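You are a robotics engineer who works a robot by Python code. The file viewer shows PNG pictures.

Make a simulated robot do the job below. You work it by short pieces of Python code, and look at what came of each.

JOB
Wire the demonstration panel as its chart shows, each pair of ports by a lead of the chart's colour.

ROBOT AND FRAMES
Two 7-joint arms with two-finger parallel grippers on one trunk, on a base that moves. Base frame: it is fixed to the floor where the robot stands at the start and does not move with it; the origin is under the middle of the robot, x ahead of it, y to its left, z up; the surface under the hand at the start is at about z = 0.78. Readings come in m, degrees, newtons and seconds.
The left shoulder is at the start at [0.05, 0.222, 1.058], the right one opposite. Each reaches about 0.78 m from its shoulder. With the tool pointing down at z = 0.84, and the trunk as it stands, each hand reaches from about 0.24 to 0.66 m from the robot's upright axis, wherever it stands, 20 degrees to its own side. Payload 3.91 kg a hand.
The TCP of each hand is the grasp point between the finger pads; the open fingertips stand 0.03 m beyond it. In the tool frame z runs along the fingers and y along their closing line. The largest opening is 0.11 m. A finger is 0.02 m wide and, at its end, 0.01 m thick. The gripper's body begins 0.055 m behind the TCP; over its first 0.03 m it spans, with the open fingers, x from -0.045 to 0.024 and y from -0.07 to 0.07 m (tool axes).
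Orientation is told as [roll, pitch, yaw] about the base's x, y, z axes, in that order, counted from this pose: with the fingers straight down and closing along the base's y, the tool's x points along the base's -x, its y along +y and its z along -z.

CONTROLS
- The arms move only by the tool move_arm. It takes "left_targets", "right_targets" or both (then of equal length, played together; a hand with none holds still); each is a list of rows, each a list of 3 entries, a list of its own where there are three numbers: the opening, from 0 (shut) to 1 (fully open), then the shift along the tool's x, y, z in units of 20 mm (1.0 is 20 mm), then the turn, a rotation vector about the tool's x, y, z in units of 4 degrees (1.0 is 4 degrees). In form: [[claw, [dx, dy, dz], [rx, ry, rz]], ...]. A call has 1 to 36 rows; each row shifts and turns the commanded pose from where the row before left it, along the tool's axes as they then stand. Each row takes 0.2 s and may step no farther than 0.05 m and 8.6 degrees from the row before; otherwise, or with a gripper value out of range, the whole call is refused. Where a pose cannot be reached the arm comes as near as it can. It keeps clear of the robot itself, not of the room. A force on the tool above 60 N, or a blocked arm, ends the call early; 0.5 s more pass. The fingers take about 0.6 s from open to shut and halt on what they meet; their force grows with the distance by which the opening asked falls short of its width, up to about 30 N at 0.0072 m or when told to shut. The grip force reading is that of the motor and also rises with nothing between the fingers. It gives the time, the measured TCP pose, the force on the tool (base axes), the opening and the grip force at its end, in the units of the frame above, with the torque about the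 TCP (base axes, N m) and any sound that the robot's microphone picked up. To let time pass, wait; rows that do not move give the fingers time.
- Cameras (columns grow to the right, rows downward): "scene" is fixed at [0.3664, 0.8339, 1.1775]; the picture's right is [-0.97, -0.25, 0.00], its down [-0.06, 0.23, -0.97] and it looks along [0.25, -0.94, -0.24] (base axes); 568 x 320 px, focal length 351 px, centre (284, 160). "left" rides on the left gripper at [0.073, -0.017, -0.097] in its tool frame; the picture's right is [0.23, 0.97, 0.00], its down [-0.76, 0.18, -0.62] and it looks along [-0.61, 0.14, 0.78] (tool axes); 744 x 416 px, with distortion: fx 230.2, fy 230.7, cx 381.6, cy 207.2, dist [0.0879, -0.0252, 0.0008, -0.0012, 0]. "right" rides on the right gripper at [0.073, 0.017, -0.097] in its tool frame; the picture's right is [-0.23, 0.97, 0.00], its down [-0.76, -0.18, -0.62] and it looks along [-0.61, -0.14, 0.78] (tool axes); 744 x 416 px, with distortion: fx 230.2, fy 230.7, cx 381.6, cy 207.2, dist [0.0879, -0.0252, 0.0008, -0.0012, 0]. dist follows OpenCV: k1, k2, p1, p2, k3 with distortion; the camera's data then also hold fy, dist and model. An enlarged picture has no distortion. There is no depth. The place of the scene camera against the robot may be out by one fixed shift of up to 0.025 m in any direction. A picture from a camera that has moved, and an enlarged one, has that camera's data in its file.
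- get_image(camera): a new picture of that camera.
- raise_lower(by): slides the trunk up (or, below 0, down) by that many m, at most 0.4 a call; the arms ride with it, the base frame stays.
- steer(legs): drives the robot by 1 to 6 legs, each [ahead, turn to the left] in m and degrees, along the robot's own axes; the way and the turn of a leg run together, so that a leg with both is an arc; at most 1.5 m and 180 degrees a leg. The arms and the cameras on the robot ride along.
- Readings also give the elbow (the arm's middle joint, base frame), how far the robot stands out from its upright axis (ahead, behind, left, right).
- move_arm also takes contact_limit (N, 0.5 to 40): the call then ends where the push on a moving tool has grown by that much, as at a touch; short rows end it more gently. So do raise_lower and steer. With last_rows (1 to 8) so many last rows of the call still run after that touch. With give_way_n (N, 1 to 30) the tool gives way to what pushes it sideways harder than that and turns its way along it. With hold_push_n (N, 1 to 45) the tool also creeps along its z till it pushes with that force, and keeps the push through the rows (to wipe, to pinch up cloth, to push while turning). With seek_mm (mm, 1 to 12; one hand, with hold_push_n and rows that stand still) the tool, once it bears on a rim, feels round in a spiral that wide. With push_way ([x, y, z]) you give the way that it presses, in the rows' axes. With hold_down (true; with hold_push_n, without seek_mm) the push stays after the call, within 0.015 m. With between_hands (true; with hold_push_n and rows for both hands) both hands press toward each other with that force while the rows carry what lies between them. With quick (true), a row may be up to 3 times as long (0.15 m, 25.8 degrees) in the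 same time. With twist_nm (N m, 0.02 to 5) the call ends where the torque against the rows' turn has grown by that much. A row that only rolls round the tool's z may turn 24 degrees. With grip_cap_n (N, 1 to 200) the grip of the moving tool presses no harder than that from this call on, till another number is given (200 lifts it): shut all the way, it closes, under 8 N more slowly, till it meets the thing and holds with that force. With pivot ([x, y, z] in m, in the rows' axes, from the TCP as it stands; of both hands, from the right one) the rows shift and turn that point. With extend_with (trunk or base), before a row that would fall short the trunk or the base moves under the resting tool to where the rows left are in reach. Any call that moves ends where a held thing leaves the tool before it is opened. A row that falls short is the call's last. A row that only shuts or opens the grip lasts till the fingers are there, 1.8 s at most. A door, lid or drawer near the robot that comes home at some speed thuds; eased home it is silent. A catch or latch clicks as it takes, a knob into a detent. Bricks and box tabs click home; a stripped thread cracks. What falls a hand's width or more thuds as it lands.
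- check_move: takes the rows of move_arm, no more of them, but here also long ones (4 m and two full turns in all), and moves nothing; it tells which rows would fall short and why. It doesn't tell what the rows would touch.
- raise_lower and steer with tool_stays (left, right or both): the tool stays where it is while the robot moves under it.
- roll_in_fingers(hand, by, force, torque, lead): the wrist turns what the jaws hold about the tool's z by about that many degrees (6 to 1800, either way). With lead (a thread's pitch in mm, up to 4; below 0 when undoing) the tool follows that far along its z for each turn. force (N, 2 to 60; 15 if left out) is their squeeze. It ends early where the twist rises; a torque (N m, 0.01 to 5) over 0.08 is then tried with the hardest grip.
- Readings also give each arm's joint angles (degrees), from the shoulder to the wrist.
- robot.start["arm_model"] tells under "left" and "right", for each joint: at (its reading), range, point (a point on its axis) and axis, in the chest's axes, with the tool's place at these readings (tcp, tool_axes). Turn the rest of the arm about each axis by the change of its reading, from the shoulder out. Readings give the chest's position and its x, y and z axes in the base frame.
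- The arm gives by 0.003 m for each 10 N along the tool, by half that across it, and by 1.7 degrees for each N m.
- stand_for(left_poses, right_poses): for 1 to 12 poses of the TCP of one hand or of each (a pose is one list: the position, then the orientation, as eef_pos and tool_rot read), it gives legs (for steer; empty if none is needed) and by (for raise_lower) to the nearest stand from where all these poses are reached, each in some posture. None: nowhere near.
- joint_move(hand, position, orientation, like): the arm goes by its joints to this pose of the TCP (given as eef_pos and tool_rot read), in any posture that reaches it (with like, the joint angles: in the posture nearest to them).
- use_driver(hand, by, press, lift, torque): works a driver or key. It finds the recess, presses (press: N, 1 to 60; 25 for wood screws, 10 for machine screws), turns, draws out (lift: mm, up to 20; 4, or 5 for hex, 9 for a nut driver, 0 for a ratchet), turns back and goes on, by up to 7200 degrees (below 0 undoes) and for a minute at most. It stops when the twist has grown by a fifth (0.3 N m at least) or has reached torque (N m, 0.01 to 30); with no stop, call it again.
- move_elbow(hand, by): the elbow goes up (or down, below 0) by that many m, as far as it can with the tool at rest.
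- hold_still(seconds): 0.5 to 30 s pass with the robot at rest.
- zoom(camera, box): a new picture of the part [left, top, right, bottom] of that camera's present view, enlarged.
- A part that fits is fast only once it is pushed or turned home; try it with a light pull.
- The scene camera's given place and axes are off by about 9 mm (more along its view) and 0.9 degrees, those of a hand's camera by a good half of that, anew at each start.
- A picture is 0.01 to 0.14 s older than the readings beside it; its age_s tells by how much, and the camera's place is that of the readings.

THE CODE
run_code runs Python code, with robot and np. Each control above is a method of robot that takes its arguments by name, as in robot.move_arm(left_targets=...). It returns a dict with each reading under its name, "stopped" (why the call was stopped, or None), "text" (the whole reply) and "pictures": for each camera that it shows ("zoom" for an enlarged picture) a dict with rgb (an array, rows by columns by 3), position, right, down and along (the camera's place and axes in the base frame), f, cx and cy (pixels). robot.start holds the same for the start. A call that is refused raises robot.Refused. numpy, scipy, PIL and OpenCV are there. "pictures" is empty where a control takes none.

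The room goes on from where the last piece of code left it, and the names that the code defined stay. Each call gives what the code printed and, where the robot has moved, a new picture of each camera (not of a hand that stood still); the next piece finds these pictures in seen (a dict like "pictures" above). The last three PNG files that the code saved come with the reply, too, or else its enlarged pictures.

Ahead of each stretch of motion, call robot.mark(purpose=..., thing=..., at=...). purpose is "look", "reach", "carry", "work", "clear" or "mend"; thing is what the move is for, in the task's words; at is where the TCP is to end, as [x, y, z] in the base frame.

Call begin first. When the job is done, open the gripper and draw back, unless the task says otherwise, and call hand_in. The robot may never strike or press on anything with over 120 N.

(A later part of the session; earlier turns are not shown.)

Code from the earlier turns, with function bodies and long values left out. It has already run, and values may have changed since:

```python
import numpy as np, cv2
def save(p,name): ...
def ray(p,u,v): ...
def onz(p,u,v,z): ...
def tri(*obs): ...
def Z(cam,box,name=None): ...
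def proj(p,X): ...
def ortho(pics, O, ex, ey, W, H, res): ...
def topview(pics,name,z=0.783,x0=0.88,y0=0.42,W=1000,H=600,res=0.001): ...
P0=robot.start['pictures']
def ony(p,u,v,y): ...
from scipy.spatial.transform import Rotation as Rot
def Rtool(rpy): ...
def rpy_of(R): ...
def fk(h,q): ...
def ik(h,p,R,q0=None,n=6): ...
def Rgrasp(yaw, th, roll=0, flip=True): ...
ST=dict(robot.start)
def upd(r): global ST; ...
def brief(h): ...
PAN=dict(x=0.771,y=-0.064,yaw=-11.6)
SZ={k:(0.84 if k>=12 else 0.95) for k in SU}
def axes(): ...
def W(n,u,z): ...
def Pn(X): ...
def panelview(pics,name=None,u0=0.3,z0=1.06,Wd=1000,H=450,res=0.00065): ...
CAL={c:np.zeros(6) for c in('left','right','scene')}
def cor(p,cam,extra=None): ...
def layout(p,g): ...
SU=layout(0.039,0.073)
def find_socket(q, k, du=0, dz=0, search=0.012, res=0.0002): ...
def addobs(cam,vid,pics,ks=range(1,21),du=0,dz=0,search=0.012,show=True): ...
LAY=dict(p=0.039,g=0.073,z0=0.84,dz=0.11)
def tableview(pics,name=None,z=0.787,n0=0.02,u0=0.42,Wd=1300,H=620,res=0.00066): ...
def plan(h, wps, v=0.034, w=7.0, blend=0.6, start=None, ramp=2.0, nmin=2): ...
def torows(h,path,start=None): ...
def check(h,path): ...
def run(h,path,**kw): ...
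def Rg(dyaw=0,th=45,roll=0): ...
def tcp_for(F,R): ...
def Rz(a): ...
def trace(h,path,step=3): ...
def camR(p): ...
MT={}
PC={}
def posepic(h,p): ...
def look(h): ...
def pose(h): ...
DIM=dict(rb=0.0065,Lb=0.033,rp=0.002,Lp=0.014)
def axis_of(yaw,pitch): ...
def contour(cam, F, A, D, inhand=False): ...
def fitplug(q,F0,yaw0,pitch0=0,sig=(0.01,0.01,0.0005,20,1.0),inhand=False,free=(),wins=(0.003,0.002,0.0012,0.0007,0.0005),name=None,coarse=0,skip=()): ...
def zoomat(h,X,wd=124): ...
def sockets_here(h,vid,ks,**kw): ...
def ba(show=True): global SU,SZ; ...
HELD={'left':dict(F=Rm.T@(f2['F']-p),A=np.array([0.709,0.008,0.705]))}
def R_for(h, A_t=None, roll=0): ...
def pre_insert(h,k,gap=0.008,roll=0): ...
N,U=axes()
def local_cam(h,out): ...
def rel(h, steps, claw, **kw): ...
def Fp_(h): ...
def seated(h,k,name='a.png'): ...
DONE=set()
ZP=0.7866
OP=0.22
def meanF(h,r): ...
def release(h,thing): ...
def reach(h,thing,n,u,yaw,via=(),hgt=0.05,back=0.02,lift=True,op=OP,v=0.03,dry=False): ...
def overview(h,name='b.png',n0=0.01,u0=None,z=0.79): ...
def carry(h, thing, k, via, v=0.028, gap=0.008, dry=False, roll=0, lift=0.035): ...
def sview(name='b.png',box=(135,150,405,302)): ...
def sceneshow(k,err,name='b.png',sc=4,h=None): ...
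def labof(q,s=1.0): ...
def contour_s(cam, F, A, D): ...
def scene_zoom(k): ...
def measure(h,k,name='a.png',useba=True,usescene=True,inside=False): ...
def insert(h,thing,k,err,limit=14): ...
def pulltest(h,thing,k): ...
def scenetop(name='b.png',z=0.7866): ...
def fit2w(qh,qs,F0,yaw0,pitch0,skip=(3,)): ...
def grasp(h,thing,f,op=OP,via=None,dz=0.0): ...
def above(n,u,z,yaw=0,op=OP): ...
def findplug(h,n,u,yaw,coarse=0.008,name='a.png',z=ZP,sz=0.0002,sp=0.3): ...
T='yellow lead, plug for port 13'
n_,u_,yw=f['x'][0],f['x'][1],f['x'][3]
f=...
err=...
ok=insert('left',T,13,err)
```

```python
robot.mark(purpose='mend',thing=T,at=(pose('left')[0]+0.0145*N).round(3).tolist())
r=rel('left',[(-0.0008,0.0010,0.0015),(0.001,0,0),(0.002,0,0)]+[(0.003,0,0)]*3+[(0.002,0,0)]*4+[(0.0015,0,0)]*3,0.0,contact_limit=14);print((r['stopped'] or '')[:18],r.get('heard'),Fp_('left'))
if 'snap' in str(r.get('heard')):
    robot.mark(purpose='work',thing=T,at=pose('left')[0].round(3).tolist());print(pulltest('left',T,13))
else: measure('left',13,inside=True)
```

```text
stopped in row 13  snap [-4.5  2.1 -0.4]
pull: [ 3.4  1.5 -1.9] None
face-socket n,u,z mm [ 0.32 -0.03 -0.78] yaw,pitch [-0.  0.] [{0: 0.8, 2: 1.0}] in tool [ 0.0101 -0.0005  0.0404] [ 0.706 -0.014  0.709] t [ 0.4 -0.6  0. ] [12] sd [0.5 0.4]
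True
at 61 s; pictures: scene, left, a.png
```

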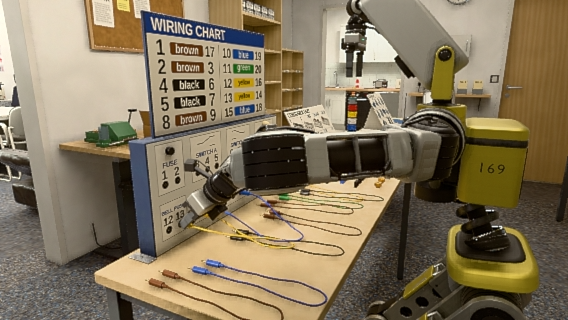

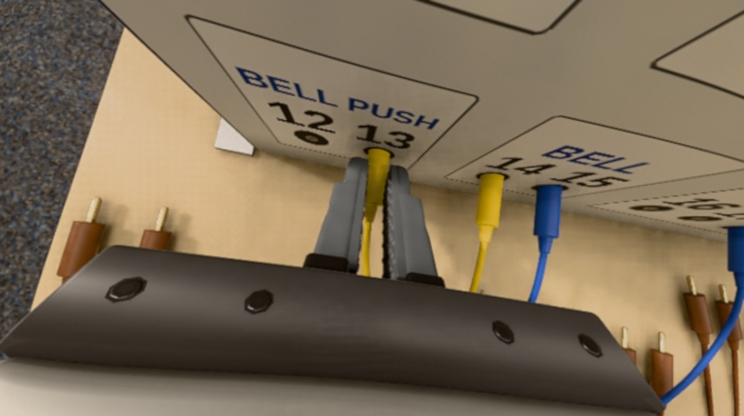

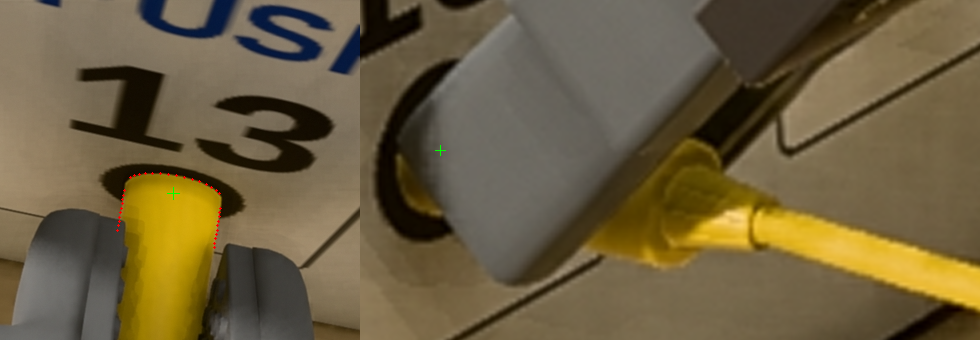

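```python
ba(show=False);print(PAN,LAY,{c:(CAL[c][:3]*1000).round(1) for c in CAL})
def armpts(h,p,R,q0,head=None):
    hd=ST['robot x, y, heading'][2] if head is None else head;Rb=Rz(-hd);c=np.array(ST['chest position'])
    e,q=ik(h,Rb@(p-c),Rb@R,q0,n=1);pp,RR,pts=fk(h,q);return e,q,[Rb.T@x+c for x in(pts[1],pts[3],pts[5],pp)]
def clearance(pts,targets):
    cam=cor(P0['scene'],'scene')['position'];L=np.vstack([np.linspace(pts[i],pts[i+1],12) for i in range(3)]);m=9
    for X in targets:
        d=(X-cam)/np.linalg.norm(X-cam);v=L-cam;m=min(m,np.linalg.norm(v-np.outer(v@d,d),axis=1).min())
    return m
tg=[W(-0.03,SU[k],SZ[k]) for k in SU]
q0=np.array(ST['left_joint angles'])
for n_,u_,z_,yw,th in[(-0.2,0.2,1.1,0,45),(-0.2,0.25,1.15,0,45),(-0.2,0.2,1.2,0,60),(-0.3,0.2,0.9,0,45),(-0.33,0.25,0.88,0,30),(-0.4,0.3,0.88,0,20),(-0.18,0.3,1.15,0,45)]:
    e,q,pts=armpts('left',W(n_,u_,z_),Rg(yw,th),q0);print((n_,u_,z_,th),round(e,1),q.round(0),Pn(pts[1]).round(2),round(clearance(pts,tg),3))
print(Pn(ST['chest position']))
qr=np.array([100,40,110,110,135,65,-95.])
for head in(0,15,20,25):
    out=[]
    for n_,u_,z_ in[(0,0,0.833),(-0.04,0.227,0.833),(0,0.227,0.833),(-0.07,0.2,0.9),(-0.12,0.243,0.787),(-0.05,-0.357,0.787),(-0.04,-0.38,1.08)]:
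        R=Rg();e,q,pts=armpts('right',tcp_for(W(n_,u_,z_),R),R,qr,PAN['yaw']+head);out.append((round(e,1),q.round(0).tolist()))
    print(head,*out,sep='\n   ')
```

```text
{'x': 0.7722719161171215, 'y': -0.06112650112045566, 'yaw': -12.023493401883478} {'p': 0.039479183326681426, 'g': 0.07414371059230425, 'z0': 0.8328442027895903, 'dz': 0.11167499367744049} {'left': array([ 4.1, -1.8,  9.6]), 'right': array([-0.1, -0.4, -2. ]), 'scene': array([ -0.9, -10.9,  -9.1])}
(-0.2, 0.2, 1.1, 45) 0.0 [117.  75. -76. 132. -95.  90.  55.] [-0.46  0.43  1.11] 0.062
(-0.2, 0.25, 1.15, 45) 0.0 [121.  78. -72. 121. -90.  95.  42.] [-0.48  0.43  1.11] 0.07
(-0.2, 0.2, 1.2, 60) 0.0 [126.  72. -71. 126. -98.  91.  53.] [-0.46  0.42  1.13] 0.063
(-0.3, 0.2, 0.9, 45) 86.1 [  28.  112.  -40.  141. -101.   37.   43.] [-0.58  0.42  1.15] 0.029
(-0.33, 0.25, 0.88, 30) 55.1 [  8. 138. -40. 141. -71.  15.  18.] [-0.56  0.35  1.27] 0.049
(-0.4, 0.3, 0.88, 20) 42.0 [ 27. 144. -65. 141. -52.  27. -17.] [-0.64  0.33  1.27] 0.084
(-0.18, 0.3, 1.15, 45) 0.0 [115.  81. -69. 113. -92.  93.  31.] [-0.49  0.43  1.09] 0.067
[-0.5896 -0.0809  1.0601]
0
   (165.8, [88.0, -20.0, 144.0, 5.0, 50.0, 62.0, 5.0])
   (301.4, [80.0, -20.0, 144.0, 5.0, 88.0, 55.0, -29.0])
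   (286.7, [80.0, -20.0, 144.0, 5.0, 88.0, 51.0, -30.0])
   (301.6, [91.0, -20.0, 144.0, 5.0, 81.0, 69.0, -12.0])
   (339.4, [69.0, -20.0, 144.0, 5.0, 98.0, 55.0, -44.0])
   (28.0, [113.0, -20.0, 144.0, 113.0, 141.0, 56.0, -122.0])
   (6.6, [159.0, -20.0, 144.0, 106.0, 74.0, 44.0, -68.0])
15
   (140.2, [89.0, -20.0, 144.0, 5.0, 19.0, 73.0, 38.0])
   (210.0, [86.0, -20.0, 144.0, 5.0, 56.0, 56.0, 12.0])
   (187.7, [86.0, -20.0, 144.0, 5.0, 54.0, 50.0, 12.0])
   (217.9, [96.0, -20.0, 144.0, 5.0, 55.0, 72.0, 20.0])
   (260.8, [79.0, -20.0, 144.0, 5.0, 65.0, 56.0, 5.0])
   (0.0, [111.0, -13.0, 137.0, 127.0, 152.0, 62.0, -127.0])
   (0.0, [157.0, -20.0, 122.0, 117.0, 79.0, 49.0, -77.0])
20
   (142.2, [88.0, -20.0, 144.0, 5.0, 9.0, 77.0, 48.0])
   (182.0, [88.0, -20.0, 144.0, 5.0, 45.0, 59.0, 25.0])
   (157.2, [87.0, -20.0, 144.0, 5.0, 41.0, 53.0, 26.0])
   (193.1, [97.0, -20.0, 144.0, 5.0, 46.0, 75.0, 29.0])
   (235.9, [81.0, -20.0, 144.0, 5.0, 54.0, 59.0, 19.0])
   (0.0, [107.0, -9.0, 133.0, 130.0, 152.0, 67.0, -126.0])
   (0.0, [152.0, -20.0, 110.0, 120.0, 83.0, 56.0, -81.0])
25
   (144.6, [118.0, -20.0, 144.0, 90.0, 100.0, 44.0, -59.0])
   (155.4, [88.0, -20.0, 144.0, 5.0, 34.0, 62.0, 37.0])
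   (128.1, [88.0, -20.0, 144.0, 5.0, 29.0, 57.0, 39.0])
   (170.3, [98.0, -20.0, 144.0, 5.0, 37.0, 78.0, 38.0])
   (211.7, [83.0, -20.0, 144.0, 5.0, 44.0, 63.0, 32.0])
   (0.0, [105.0, -3.0, 129.0, 132.0, 152.0, 72.0, -127.0])
   (0.0, [119.0, -16.0, 74.0, 122.0, 99.0, 90.0, -84.0])
at 61 s; pictures: none, as the robot has not moved
```

```python
qr=np.array([100,33,-100,106,-123,73,80.])
for head in(0,18,22,26):
    out=[]
    for n_,u_,z_ in[(0,0,0.833),(-0.04,0.227,0.833),(0,0.227,0.833),(-0.07,0.2,0.9),(-0.12,0.243,0.787),(-0.05,-0.357,0.787),(-0.04,-0.38,1.08)]:
        R=Rg();e,q,pts=armpts('right',tcp_for(W(n_,u_,z_),R),R,qr,PAN['yaw']+head);out.append((round(e,1),q.round(0).astype(int).tolist()))
    print(head,*out)
pL,RL=pose('left');pR,RR_=pose('right');print(Pn(pR))
park=(W(-0.19,0.27,1.14),Rg(0,45),OP)
pathL=plan('left',[(pL+[0,0,0.035]-0.025*N,RL,OP),(W(-0.13,0.21,0.98),Rg(),OP),park]);print(len(pathL),check('left',pathL))
pre=tcp_for(W(-0.055,-0.357,ZP+0.075),Rg(-10))
pathR=plan('right',[(W(-0.24,-0.38,1.15),Rgrasp(PAN['yaw']+110,12),0.8),(W(-0.21,-0.365,1.04),Rgrasp(PAN['yaw']+42,32),0.5),(pre,Rg(-10),OP)],w=7.8);print(len(pathR),check('right',pathR))
trace('right',pathR)
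```

```text
0 (0.0, [92, -3, -106, 77, -132, 72, 93]) (93.1, [76, -20, -90, 63, -149, 67, 87]) (100.3, [77, -20, -90, 57, -148, 61, 83]) (69.1, [88, -20, -90, 69, -137, 76, 90]) (100.1, [64, -20, -90, 72, -161, 73, 91]) (0.0, [73, 66, -93, 116, -149, 54, 72]) (0.0, [113, 64, -84, 107, -103, 80, 44])
18 (0.0, [95, 21, -110, 98, -133, 79, 105]) (15.6, [80, -20, -90, 47, -145, 81, 90]) (21.8, [81, -20, -90, 40, -143, 74, 85]) (0.0, [98, -18, -103, 59, -121, 86, 98]) (28.1, [71, -20, -90, 59, -154, 88, 98]) (0.0, [54, 95, -83, 129, -157, 49, 84]) (0.0, [71, 91, -33, 119, -103, 91, 42])
22 (0.0, [96, 27, -111, 102, -134, 81, 107]) (0.0, [86, -20, -101, 44, -131, 80, 94]) (5.4, [81, -20, -90, 35, -142, 76, 85]) (0.0, [99, -13, -104, 64, -119, 87, 102]) (11.8, [71, -20, -90, 56, -153, 91, 99]) (0.0, [68, 101, -99, 131, -159, 48, 85]) (0.0, [95, 98, -55, 121, -101, 92, 41])
26 (0.0, [96, 32, -110, 106, -135, 83, 109]) (0.0, [87, -13, -103, 52, -130, 82, 98]) (0.0, [87, -15, -105, 41, -127, 76, 92]) (0.0, [101, -7, -106, 70, -117, 88, 105]) (0.0, [83, -20, -107, 55, -131, 87, 109]) (0.0, [71, 108, -104, 132, -161, 46, 86]) (0.0, [104, 103, -61, 122, -101, 94, 39])
[-0.2621 -0.3824  1.2101]
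13 every row is in reach
28 every row is in reach
[-0.262 -0.382  1.208] 0.0 [  -7.  135.   41.   89.  -41.  112. -149.] [-0.49 -0.5   1.28]
[-0.255 -0.382  1.191] 0.0 [ -10.  134.   40.   90.  -39.  111. -128.] [-0.49 -0.51  1.27]
[-0.248 -0.381  1.172] 0.0 [ -10.  133.   38.   91.  -37.  107. -107.] [-0.48 -0.51  1.26]
[-0.241 -0.38   1.153] 0.0 [-11. 130.  35.  93. -36. 103. -85.] [-0.48 -0.52  1.26]
[-0.232 -0.376  1.121] 0.0 [ -8. 124.  31. 100. -38.  92. -64.] [-0.49 -0.54  1.23]
[-0.222 -0.371  1.086] 0.0 [ -3. 117.  25. 109. -44.  80. -41.] [-0.51 -0.56  1.2 ]
[-0.213 -0.366  1.05 ] 0.0 [  4. 110.  17. 119. -55.  68. -15.] [-0.52 -0.58  1.17]
[-0.175 -0.361  0.993] 0.0 [ -5. 111.  14. 127. -80.  50.  18.] [-0.51 -0.58  1.17]
[-0.124 -0.355  0.927] 0.0 [ -32.  122.   24.  128. -120.   43.   73.] [-0.43 -0.55  1.19]
[-0.091 -0.351  0.883] 0.0 [ -51.  130.   33.  122. -137.   52.  102.] [-0.37 -0.52  1.17]
[-0.091 -0.351  0.883] 0.0 [ -51.  130.   33.  122. -137.   52.  102.] [-0.37 -0.52  1.17]
at 61 s; pictures: scene
```

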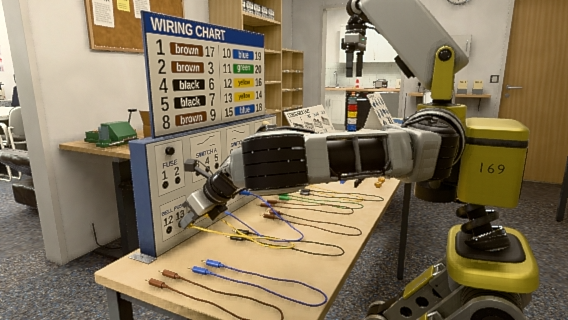

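```python
Rt=Rg(-10);mid=W(-0.15,-0.35,0.95)
e,qg,pts=armpts('right',mid,Rt,np.array([90,55,-100,120,-135,62,75.]));print(e,qg.round(0),Pn(pts[1]))
q0=np.array(ST['right_joint angles']);Rb=Rz(ST['robot x, y, heading'][2]);c=np.array(ST['chest position'])
for s in np.linspace(0,1,11):
    pp,RR,pts=fk('right',q0+(qg-q0)*s);print(Pn(Rb@pp+c).round(3),Pn(Rb@(pp+RR@MT['right'])+c).round(2),Pn(Rb@pts[5]+c).round(2),Pn(Rb@pts[3]+c).round(2))
Z('right',[330,0,560,200],'a.png');
```

```text
0.0007395194339162916 [  92.   72.  -86.  136. -129.   82.   77.] [-0.4232 -0.578   1.0648]
[-0.263 -0.383  1.212] [-0.34 -0.37  1.31] [-0.26 -0.38  1.4 ] [-0.49 -0.5   1.28]
[-0.268 -0.45   1.187] [-0.33 -0.39  1.28] [-0.28 -0.44  1.38] [-0.53 -0.53  1.25]
[-0.275 -0.504  1.152] [-0.31 -0.42  1.24] [-0.3  -0.49  1.34] [-0.55 -0.55  1.22]
[-0.278 -0.542  1.108] [-0.28 -0.46  1.2 ] [-0.3  -0.52  1.29] [-0.57 -0.57  1.19]
[-0.273 -0.56   1.06 ] [-0.25 -0.48  1.15] [-0.3  -0.53  1.25] [-0.57 -0.58  1.15]
[-0.257 -0.559  1.016] [-0.22 -0.49  1.11] [-0.29 -0.53  1.2 ] [-0.56 -0.59  1.12]
[-0.234 -0.539  0.98 ] [-0.19 -0.49  1.08] [-0.28 -0.5   1.16] [-0.54 -0.6   1.09]
[-0.207 -0.505  0.955] [-0.17 -0.47  1.07] [-0.27 -0.47  1.13] [-0.52 -0.6   1.07]
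[-0.18  -0.458  0.944] [-0.16 -0.44  1.06] [-0.27 -0.42  1.11] [-0.49 -0.6   1.05]
[-0.16  -0.405  0.943] [-0.16 -0.4   1.07] [-0.27 -0.37  1.09] [-0.45 -0.59  1.05]
[-0.15 -0.35  0.95] [-0.17 -0.36  1.07] [-0.28 -0.33  1.08] [-0.42 -0.58  1.06]
at 61 s; pictures: a.png
```

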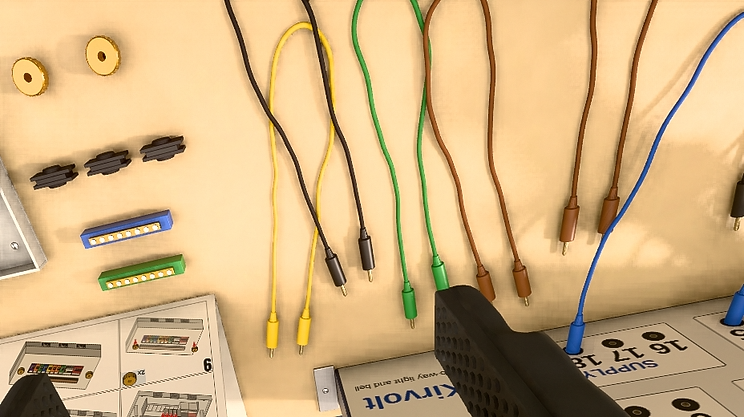

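```python
release('left','yellow lead, port 13')
pL,RL=pose('left');park=(W(-0.17,0.26,1.14),Rg(0,45),OP)
robot.mark(purpose='clear',thing='yellow lead, port 13',at=park[0].round(3).tolist())
run('left',plan('left',[(pL+[0,0,0.035]-0.025*N,RL,OP),(W(-0.125,0.21,0.97),Rg(),OP),park],v=0.04));brief('left')
T='yellow lead, plug for port 16'
robot.mark(purpose='reach',thing=T,at=pre.round(3).tolist())
r=upd(robot.joint_move(hand='right',position=mid.tolist(),orientation=rpy_of(Rt).tolist(),like=qg.tolist()));brief('right')
look('right');_=sockets_here('right','r2',[19,20,17,16,9,10,11]);
if np.linalg.norm(pose('right')[0]-mid)<0.01:
    run('right',plan('right',[(pre,Rt,OP)],v=0.03));brief('right')
    look('right');_=sockets_here('right','r3',[19,20,17,16]);ba()
    f=findplug('right',-0.045,-0.36,-10,coarse=0.01)
```

```text
left t 64.6 pos [0.6589, 0.2294, 1.1414] rot [0.2, 44.8, 167.7] F [-0.3, 0.2, -0.3] open 0.0241 grip 0.3 q [130.4, 77.0, -87.8, 116.4, -91.2, 88.1, 38.8] stopped None
right t 69.6 pos [0.5524, -0.3724, 0.9497] rot [0.1, 44.9, 158.0] F [1.1, 0.3, -0.5] open 0.1102 grip 0.0 q [91.7, 71.6, -85.7, 135.8, -129.0, 82.1, 76.6] stopped None
right r2 [(9, 1.0, 0.5, 9.4, 1.0), (10, 1.1, 0.5, 9.4, 1.0), (11, 1.3, 0.5, 9.4, 1.0), (16, 0.4, 0.9, 9.4, 0.98), (17, 0.4, 1.0, 9.4, 0.99), (19, 0.6, 1.0, 9.4, 0.99), (20, 0.8, 1.1, 9.4, 1.0)]
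right t 71.1 pos [0.609, -0.3856, 0.8846] rot [0.1, 44.9, 157.8] F [0.1, -0.5, 0.2] open 0.0238 grip 0.2 q [84.3, 64.7, -92.2, 122.4, -139.9, 71.6, 78.0] stopped None
right r3 [(16, 4.0, 0.1, 9.6, 0.6), (17, 3.5, 0.2, 9.5, 0.99), (19, 2.7, 0.6, 9.5, 0.96), (20, 2.4, 0.7, 9.5, 1.0)]
rms 0.34 panel [ 0.7723 -0.0609 -0.2094  0.0394  0.0741  0.8328  0.1115] yaw -12.0
left [ 3.9 -1.9 10. ] [ 0.34 -0.18 -0.21]
right [ 0.9 -0.5 -1.4] [ 0.22 -0.03 -0.25]
scene [ -0.9 -10.6  -7.8] [0.31 0.41 0.07]
{'l0': [0.24, -0.09, -0.05], 'l1': [-0.04, 0.39, -0.27], 'l11': [0.18, -0.39, -0.52], 'l15': [0.65, -0.12, 1.46], 'l19': [0.5, -0.21, -0.28], 'l2': [-0.47, 0.82, 0.53], 'l21': [-0.64, 0.05, -0.34], 'l3': [-0.22, 0.53, 0.36], 'r0': [0.1, -0.1, -0.04], 'r1': [-0.12, -0.14, -0.04], 'r2': [-0.19, 0.05, 0.41], 'r3': [0.04, -0.32, -0.29]}
plug [ -0.0453  -0.3565   0.7865 -14.7375   0.0928] {0: 1.0, 1: 0.95, 2: 1.0, 3: 1.0, 4: 0.86}
at 71 s; pictures: scene, right, left, a.png
```

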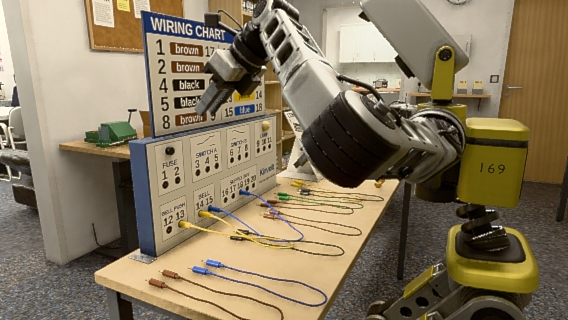

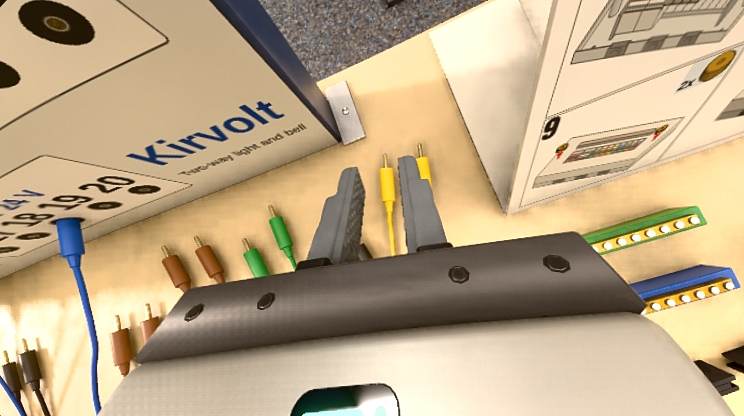

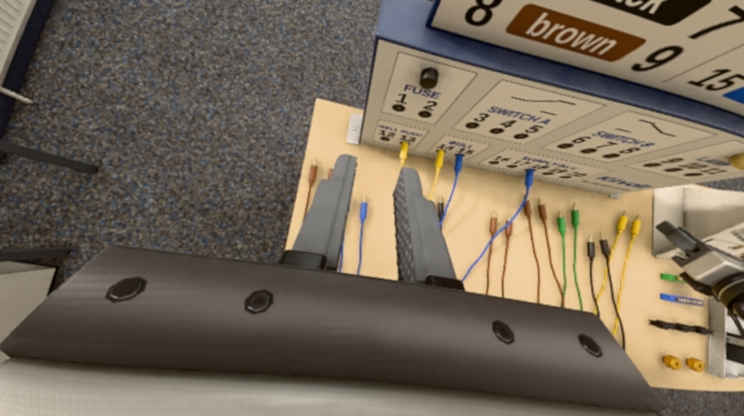

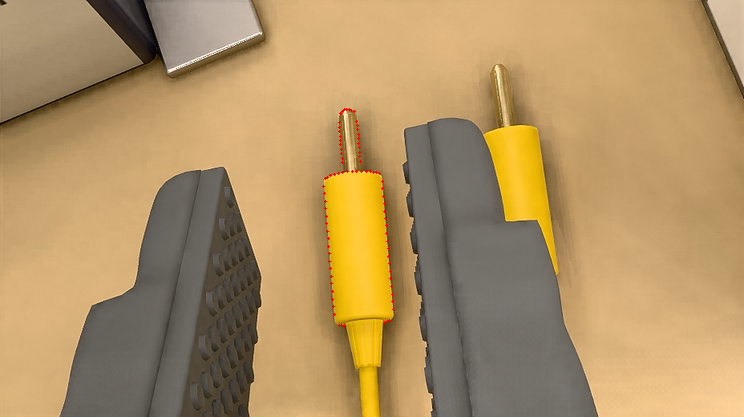

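```python
def carry(h,thing,k,via,v=0.028,gap=0.007,dry=False,roll=0,lift=0.035):
    p,Rm=pose(h);N,U=axes();pi_,Ri=pre_insert(h,k,gap,roll);Ft=HELD[h]['F']
    wps=[(p+[0,0,lift],Rm,0)] if lift else []
    for x in via:
        R=Ri if len(x)==3 else Rz(x[3])@Ri;wps.append((W(*x[:3])-R@Ft,R,0))
    wps+=[(pi_-0.024*N,Ri,0),(pi_-0.012*N,Ri,0)]
    path=plan(h,wps,v=v,ramp=2.5)+[(pi_-d*N,Ri,0) for d in(0.007,0.003,0)];c=check(h,path)
    if dry or 'every row is in reach' not in c: print(c);return False
    robot.mark(purpose='carry',thing=thing,at=pi_.round(3).tolist())
    r=run(h,path);brief(h);return not r['stopped']
if grasp('right',T,f):
    HELD['right']['A'][1]*=0.5
    if carry('right',T,16,[(-0.04,-0.357,0.92,-15),(-0.045,-0.355,1.06,-12),(-0.075,-0.25,1.045,-8),(-0.075,-0.1,0.965),(-0.06,-0.012,0.875)],v=0.03):
        err=measure('right',16);scenetop()
```

```text
right t 73.4 pos [0.6244, -0.384, 0.8096] rot [0.0, 45.1, 153.4] F [0.3, 0.3, 0.2] open 0.0118 grip 30.0 q [75.7, 58.1, -96.3, 114.8, -151.6, 69.2, 88.3] stopped None
held [0.0091 0.0002 0.0395] [ 0.708 -0.009  0.706] [{0: 0.7, 1: 1.0, 2: 1.0, 4: 0.9}]
right t 79.8 pos [0.7133, -0.0483, 0.8555] rot [-0.3, 45.3, 167.6] F [-0.2, 0.5, 1.0] open 0.0118 grip 30.4 q [86.2, 0.0, -98.7, 83.7, -138.8, 80.0, 93.1] stopped None
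tip-socket n,u,z mm [-10.02   0.1    1.38] yaw,pitch [0.3 1.3] [{0: 0.7, 1: 0.9, 2: 1.0, 4: 1.0}, {0: 0.8, 1: 1.0, 4: 1.0, 5: 1.0}] in tool [0.0093 0.0003 0.0394] [ 0.72  -0.008  0.693] t [ 0.3 -1.1  0.6] [16, 17, 19, 20] sd [0.3 0.5]
at 80 s; pictures: scene, right, c.png, a.png, b.png
```

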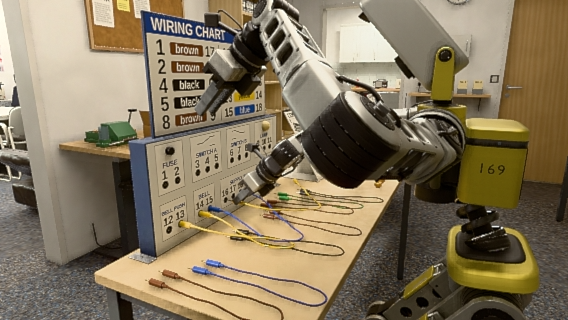

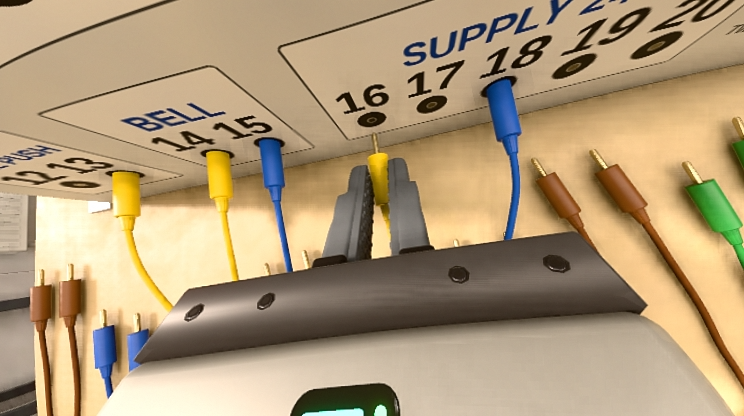

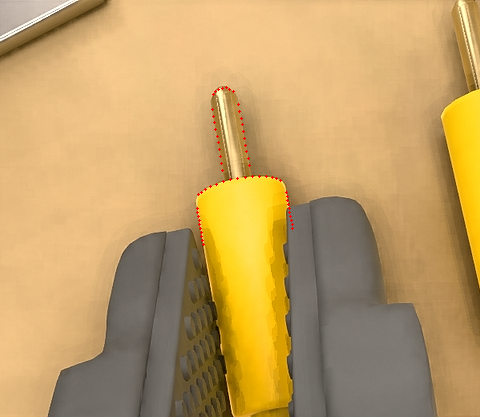

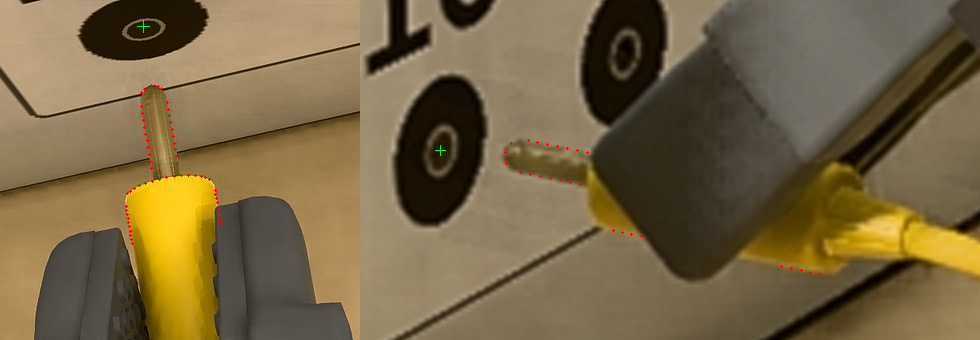

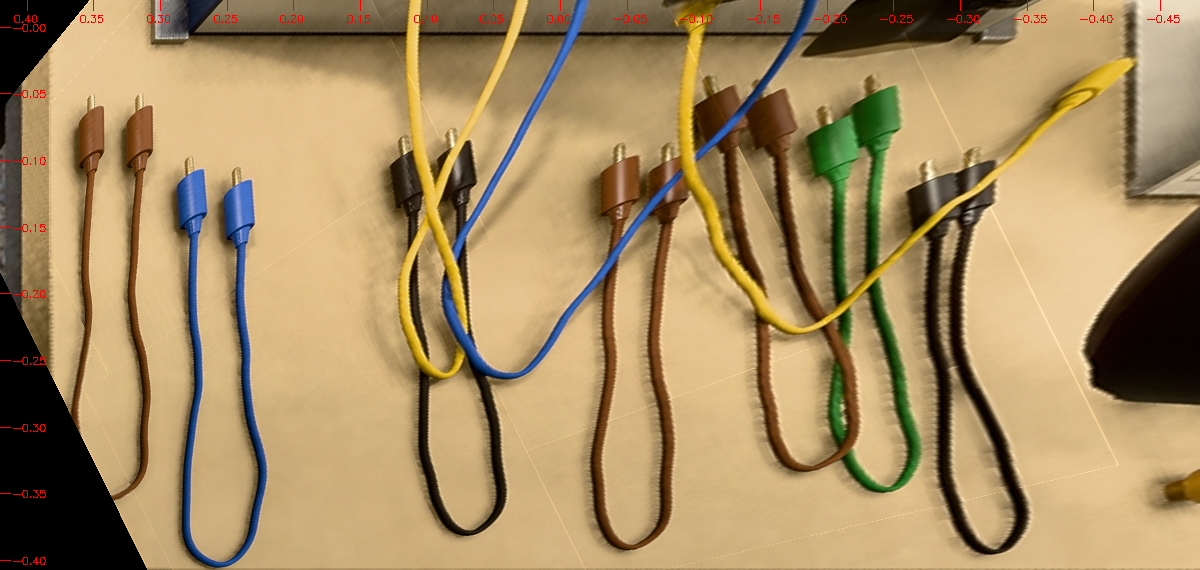

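```python
def _aim(h,err):
    p,Rm=posepic(h,PC[h]);N,U=axes();Ft=HELD[h]['F']+DIM['Lp']*HELD[h]['A'];tip=p+Rm@Ft
    return p,Rm,Ft,tip,tip-(err[0]*N+err[1]*U+[0,0,err[2]])
def insert(h,thing,k,err,limit=14,**mk):
    N,U=axes();p,Rm,Ft,tip,S=_aim(h,err);robot.mark(purpose='work',thing=thing,at=(S+0.016*N-Rm@Ft).round(3).tolist())
    rv=np.cross(Rm@HELD[h]['A'],N)
    if np.degrees(np.linalg.norm(rv))<1.2: rv=rv*0
    if np.hypot(err[1],err[2])>0.0007 or rv.any():
        R=Rot.from_rotvec(rv).as_matrix()@Rm;g=min(0.003,-err[0]-0.001)
        path=[(S+(err[0]-g)/2*N-R@Ft,R,0),(S-g*N-R@Ft,R,0)]
        upd(robot.move_arm(**{h+'_targets':torows(h,path,(p,Rm))}))
        err=measure(h,k,useba=False,name='c.png',**mk);p,Rm,Ft,tip,S=_aim(h,err)
        if np.hypot(err[1],err[2])>0.002: print('still off');return False
    d0=err[0];ds=[d0+0.001]
    while ds[-1]<0.0255: ds.append(ds[-1]+(0.002 if ds[-1]<0.002 else 0.003 if ds[-1]<0.014 else 0.0018))
    r=upd(robot.move_arm(**{h+'_targets':torows(h,[(S+d*N-Rm@Ft,Rm,0) for d in ds],(p,Rm))},contact_limit=limit));print('push:',(r['stopped'] or '')[:18],r.get('heard'),Fp_(h))
    if 'snap' not in str(r.get('heard')):
        ERR[0]=measure(h,k,inside=True);return False
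    return pulltest(h,thing,k)
ERR=[None]
ok=insert('right',T,16,err);print(ok)
Z('left',[590,195,714,265],'b.png');
```

```text
tip-socket n,u,z mm [-2.44 -0.07  0.1 ] yaw,pitch [-0.4 -0.5] [{0: 0.7, 1: 1.0, 2: 1.0, 4: 1.0}, {0: 0.5, 1: 1.0, 4: 0.3, 5: 1.0}] in tool [0.0091 0.0002 0.0397] [ 0.717 -0.006  0.697] t [-0.7 -1.1  1. ] [16, 17, 19, 20] sd [0.3 0.5]
push: stopped in row 13  snap [-3.2 -1.3 -0.1]
pull: [-0.2 -1.3  0. ] None
face-socket n,u,z mm [ 0.14  0.23 -0.22] yaw,pitch [-0.1 -0.4] [{0: 0.7, 2: 1.0}] in tool [0.0091 0.0002 0.0397] [ 0.717 -0.006  0.697] t [ 0.2 -0.7  0.3] [17, 19, 20] sd [0.3 0.5]
False
at 85 s; pictures: scene, right, c.png, a.png, b.png
```

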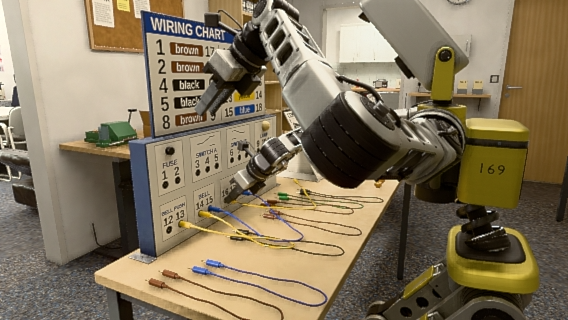

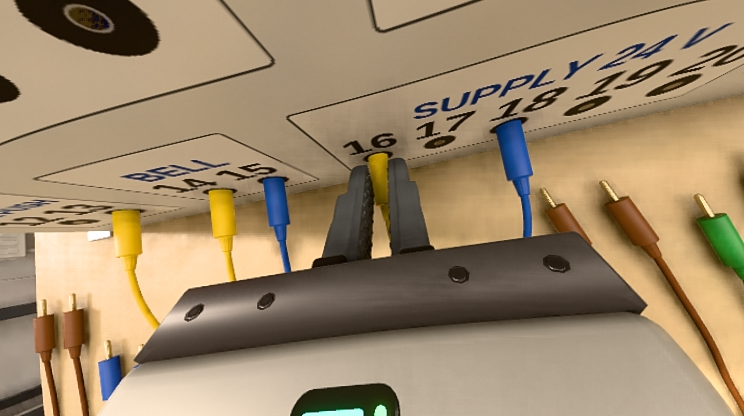

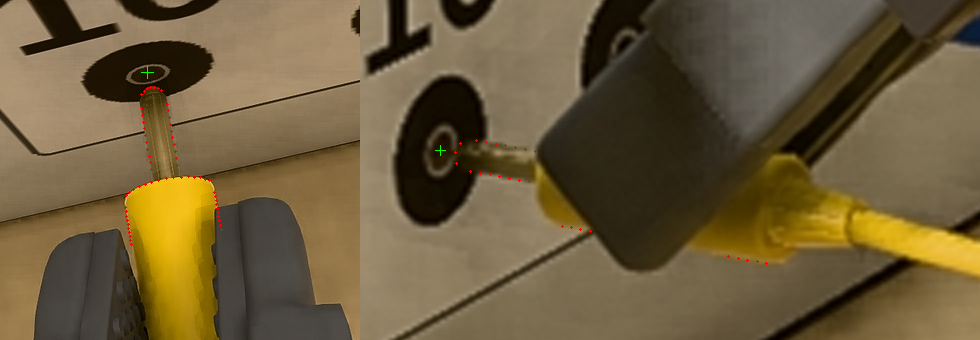

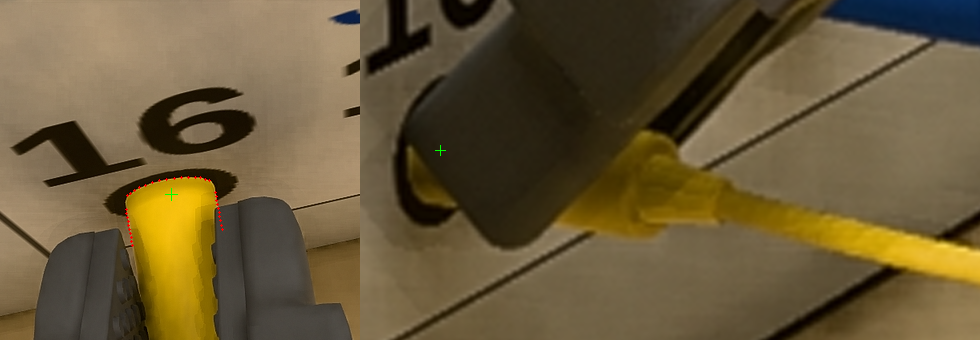

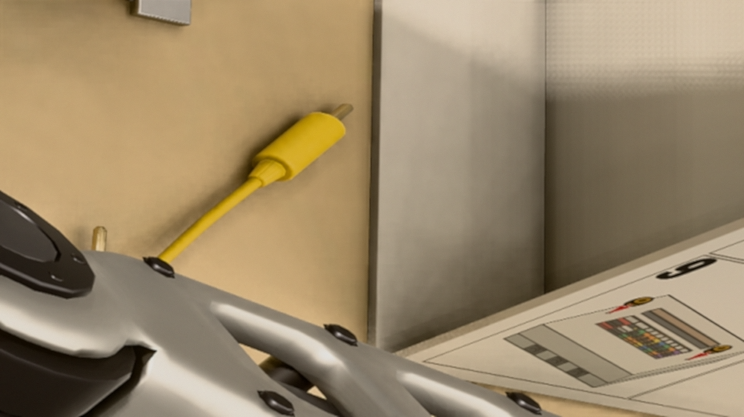

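```python
def pulltest(h,thing,k,d=None):
    f0=Fp_(h)[0];d=d or float(np.clip((3.0-f0)/2100,0.0015,0.0045))+(0.0012 if h=='right' else 0)
    r=rel(h,[(-d/2,0,0)]*2+[(0,0,0)]*2,0.0);F=meanF(h,r);print('pull:',F,r.get('heard'))
    if F[0]<1.2:
        r=rel(h,[(-0.0012,0,0)]+[(0,0,0)]*2,0.0);F=meanF(h,r);print('pull:',F,r.get('heard'))
    e=measure(h,k,inside=True,usescene=False)
    if e[0]>-0.0012 and F[0]>1.0: DONE.add(k);return True
    return False
print(pulltest('right',T,16,0.0015))
f=findplug('left',-0.032,-0.405,-52,coarse=0.012,name='b.png')
```

```text
pull: [ 4.4 -0.2 -0.6] None
face-socket n,u,z mm [-0.1   0.19 -0.45] yaw,pitch [ 0.1 -0.2] [{0: 0.7, 2: 1.0}] in tool [0.0091 0.0002 0.0397] [ 0.717 -0.006  0.697] t [-1.5 -0.7 -0.6] [17, 19, 20] sd [0.3 0.5]
True
plug [ -0.0358  -0.4102   0.7865 -49.5079  -0.8117] {0: 1.0, 1: 0.9, 2: 1.0, 3: 1.0, 4: 1.0}
at 86 s; pictures: scene, a.png, b.png
```

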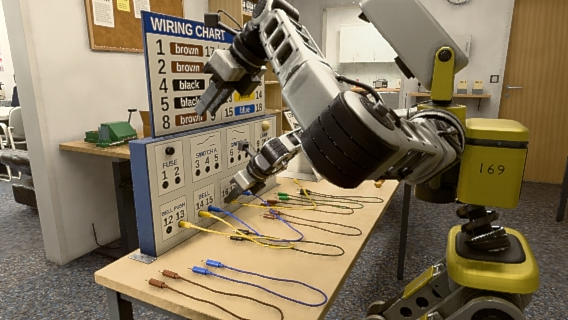

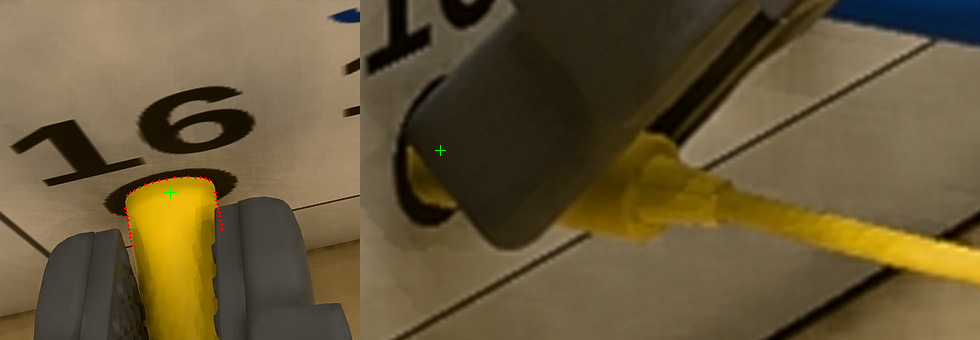

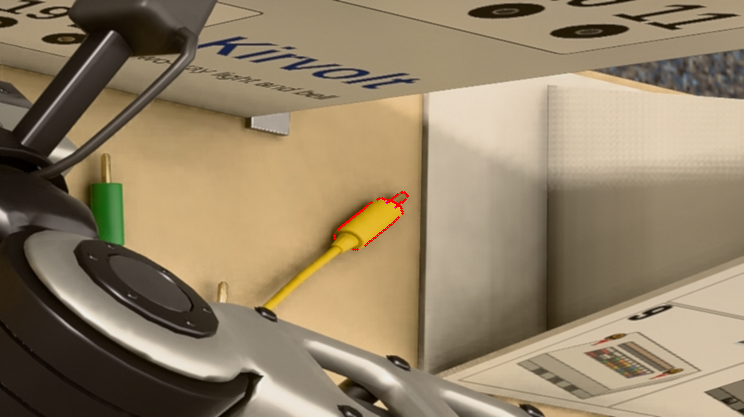

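```python
zz=cor(zoomat('left',W(-0.04,-0.42,0.79),170),'left')
print([Pn(onz(cor(Z('left',[590,195,714,265]),'left'),u,v,0.783)).round(4) for u,v in((378,20),(374,330))])
release('right','yellow lead, port 16')
T='yellow lead, plug for port 12'
n_,u_,yw=f['x'][0],f['x'][1],f['x'][3]
if reach('right',T,n_,u_,yw,via=[above(-0.07,-0.12,0.885,-12),above(-0.08,-0.3,0.875,-38)],hgt=0.06,back=0.018,v=0.034):
    f=findplug('right',n_,u_,yw,coarse=0.004)
```

```text
[array([ 0.0137, -0.4404,  0.783 ]), array([-0.112 , -0.4416,  0.783 ])]
right t 90.1 pos [0.6213, -0.4061, 0.8674] rot [0.1, 45.0, 118.8] F [-0.4, 0.0, 0.0] open 0.0245 grip 0.0 q [88.7, 47.2, -98.7, 107.3, -135.7, 97.8, 110.7] stopped None
plug [ -0.0352  -0.4109   0.7866 -48.9176   0.2612] {0: 1.0, 1: 0.5, 2: 1.0, 3: 1.0, 4: 0.86}
at 90 s; pictures: scene, right, a.png
```

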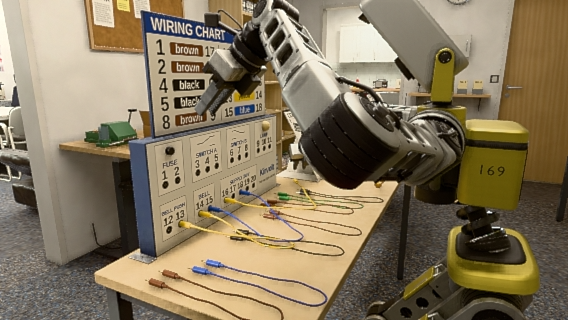

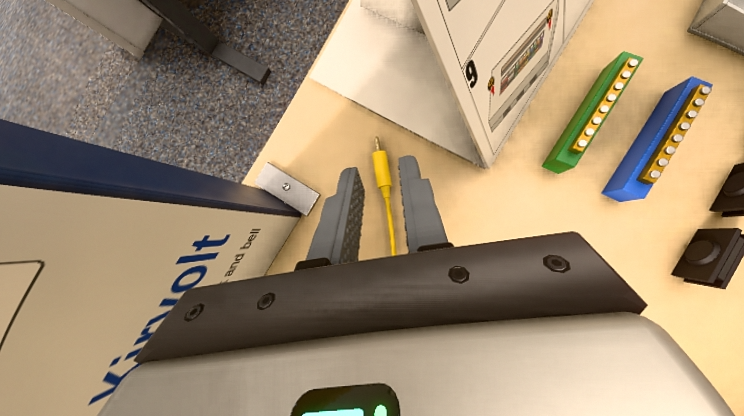

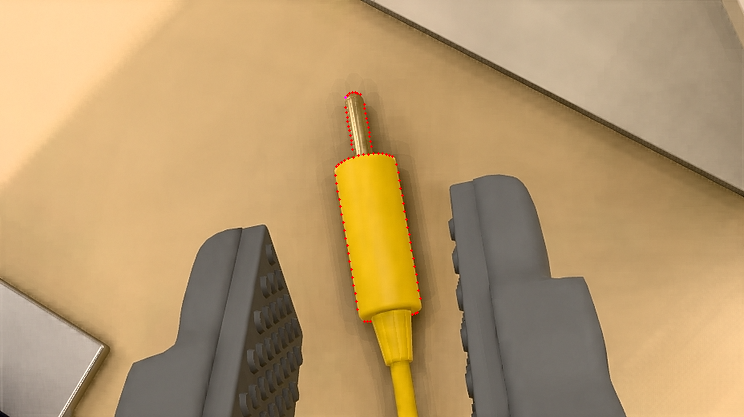

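```python
def held_at(h,n,u,z,yaw=0):
    R=Rz(yaw)@R_for(h);return (W(n,u,z)-R@HELD[h]['F'],R,0)
if grasp('right',T,f):
    HELD['right']['A'][1]*=0.5
    wps=[held_at('right',-0.05,-0.395,0.83,-49),held_at('right',-0.085,-0.32,0.93,-42),held_at('right',-0.085,-0.14,1.0,-26)]
    path=plan('right',wps,v=0.034);c=check('right',path);print(c)
    if 'every row' in c:
        robot.mark(purpose='carry',thing=T,at=pre_insert('right',12)[0].round(3).tolist())
        run('right',path);brief('right')
        r=upd(robot.steer(legs=[[0.0,26]]));print(r['stopped'],r.get('heard'),ST['robot x, y, heading']);p,R=pose('right');print(Pn(p+R@HELD['right']['F']),rpy_of(R))
        sview()
```

```text
right t 92.1 pos [0.6387, -0.4246, 0.808] rot [-0.4, 44.8, 118.8] F [-0.2, -0.4, 0.2] open 0.0116 grip 29.5 q [82.2, 45.8, -100.8, 99.3, -141.3, 88.9, 111.1] stopped None
held [0.0091 0.0001 0.0394] [0.713 0.009 0.701] [{0: 0.7, 1: 1.0, 2: 1.0, 4: 0.7}]
every row is in reach
right t 95.2 pos [0.6347, -0.1603, 1.0225] rot [0.1, 44.4, 142.3] F [0.5, -0.5, 0.7] open 0.0116 grip 30.1 q [115.4, 13.8, -97.8, 102.5, -107.3, 100.5, 110.4] stopped None
None None [0.1786, -0.0148, 14.1]
[-0.1075  0.0861  0.9998] [  0.2518  44.3069 168.1677]
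at 97 s; pictures: scene, right, left, c.png, b.png
```

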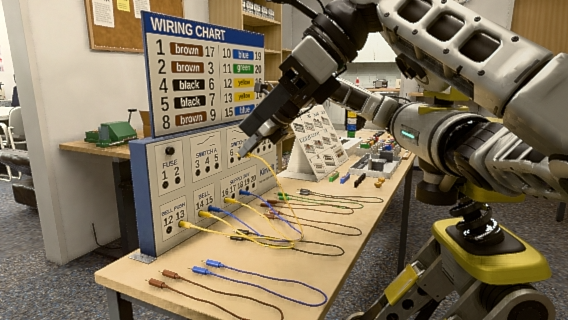

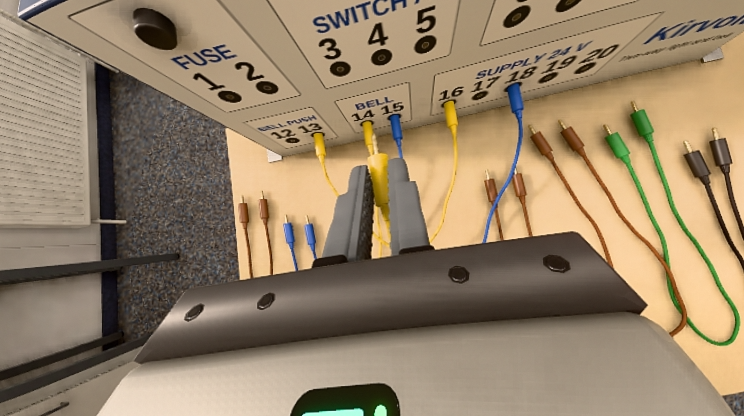

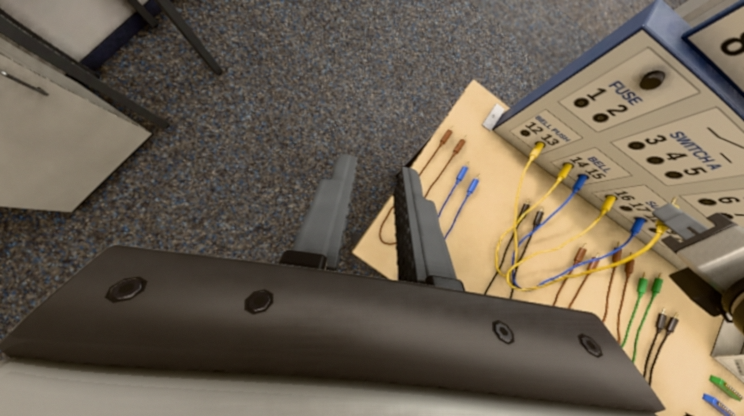

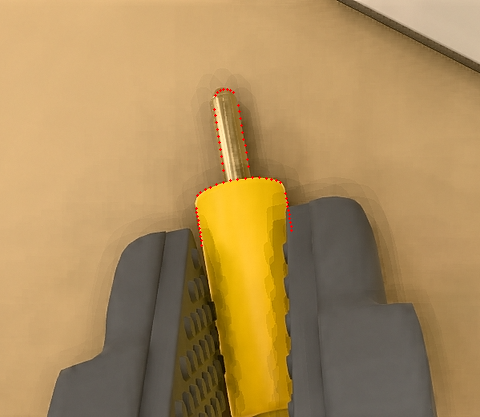

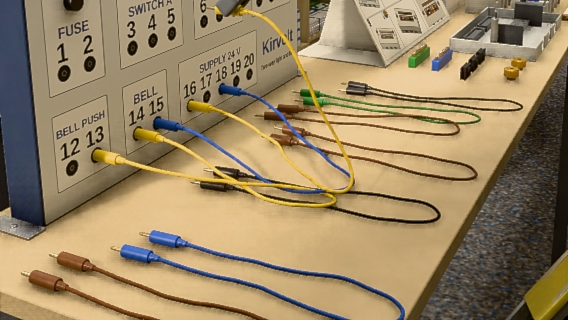

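```python
look('right');out,_=sockets_here('right','r4',[1,2,3,4,5,6,7,12,17,19,20]);t=local_cam('right',out);print(t)
if np.linalg.norm(t)<0.003 and carry('right',T,12,[(-0.085,0.19,0.91)],lift=0):
    err=measure('right',12);sview()
```

```text
right r4 [(1, 0.3, 0.8, 9.4, 0.98), (2, 0.3, 0.9, 9.4, 0.98), (3, 0.4, 1.3, 9.4, 0.98), (4, 0.5, 1.4, 9.4, 1.0), (5, 0.6, 1.6, 9.4, 1.0), (6, 0.9, 1.9, 9.4, 1.0), (7, 1.2, 2.1, 9.5, 0.59), (12, 0.2, 0.8, 9.5, 0.99), (17, 0.7, 2.2, 9.4, 1.0), (19, 1.1, 2.6, 9.4, 1.0), (20, 1.3, 2.8, 9.4, 1.0)]
[-0.0005 -0.0002 -0.001 ]
right t 100.4 pos [0.7654, 0.1727, 0.8545] rot [0.1, 44.7, 168.3] F [-0.2, -0.3, -1.1] open 0.0116 grip 30.7 q [90.9, -13.9, -110.3, 47.3, -121.2, 76.6, 96.8] stopped None
tip-socket n,u,z mm [-6.11 -0.1  -0.  ] yaw,pitch [0.5 0.1] [{0: 0.7, 1: 0.7, 2: 1.0, 4: 1.0}, {0: 0.0, 1: 0.9, 4: 0.0, 5: 1.0}] in tool [0.0091 0.0002 0.0392] [ 0.711 -0.002  0.703] t [-0.7 -0.7 -0.4] [12] sd [0.5 0.4]
at 100 s; pictures: scene, right, a.png, b.png
```

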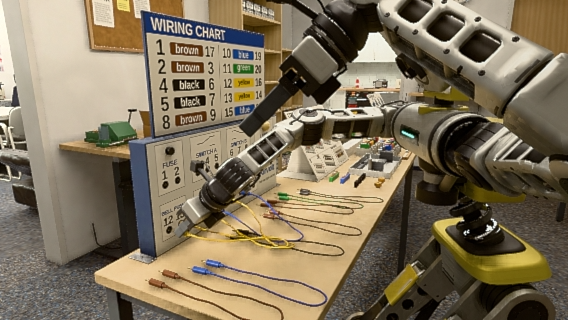

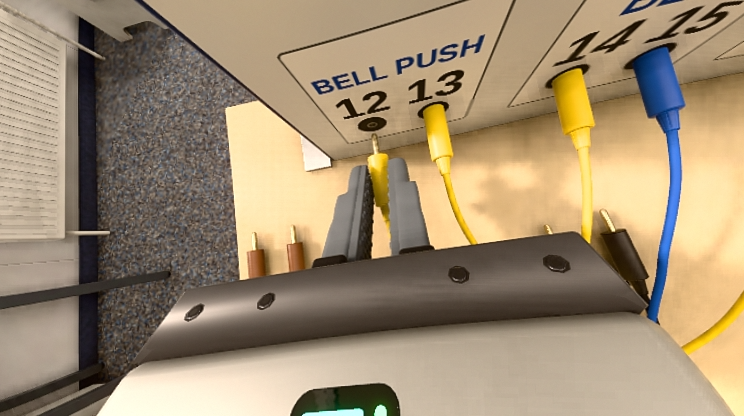

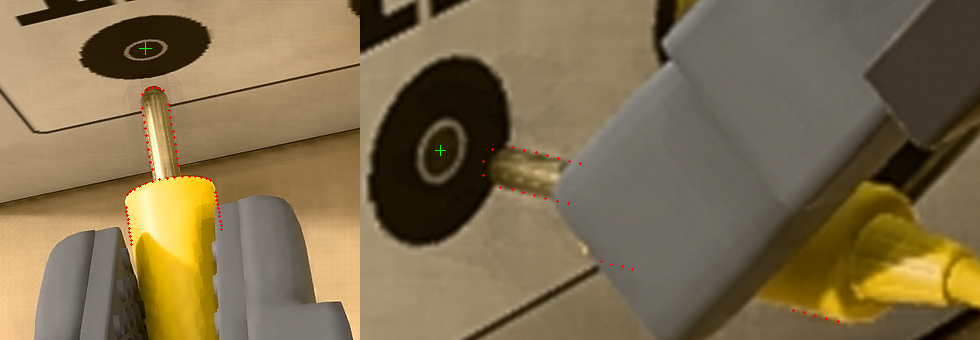

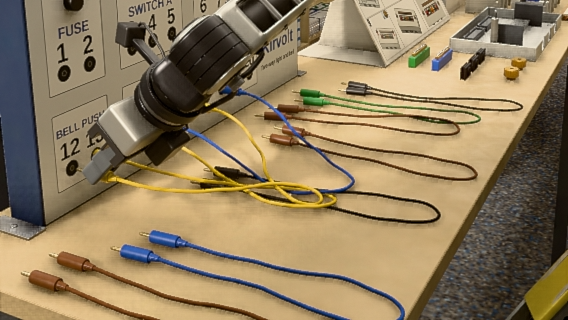

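```python
ok=insert('right',T,12,err);print(ok)
Z('left',[470,170,690,330],'b.png');
```

```text
push: stopped in row 15  snap [-2.  -2.4  2.8]
pull: [ 5.9  2.  -1. ] None
face-socket n,u,z mm [ 0.81  0.76 -0.44] yaw,pitch [0.1 0.3] [{0: 0.7, 2: 1.0}] in tool [0.0091 0.0002 0.0392] [ 0.711 -0.002  0.703] t [0. 0. 0.] [] sd [0.5 0.4]
True
at 105 s; pictures: scene, right, a.png, b.png
```

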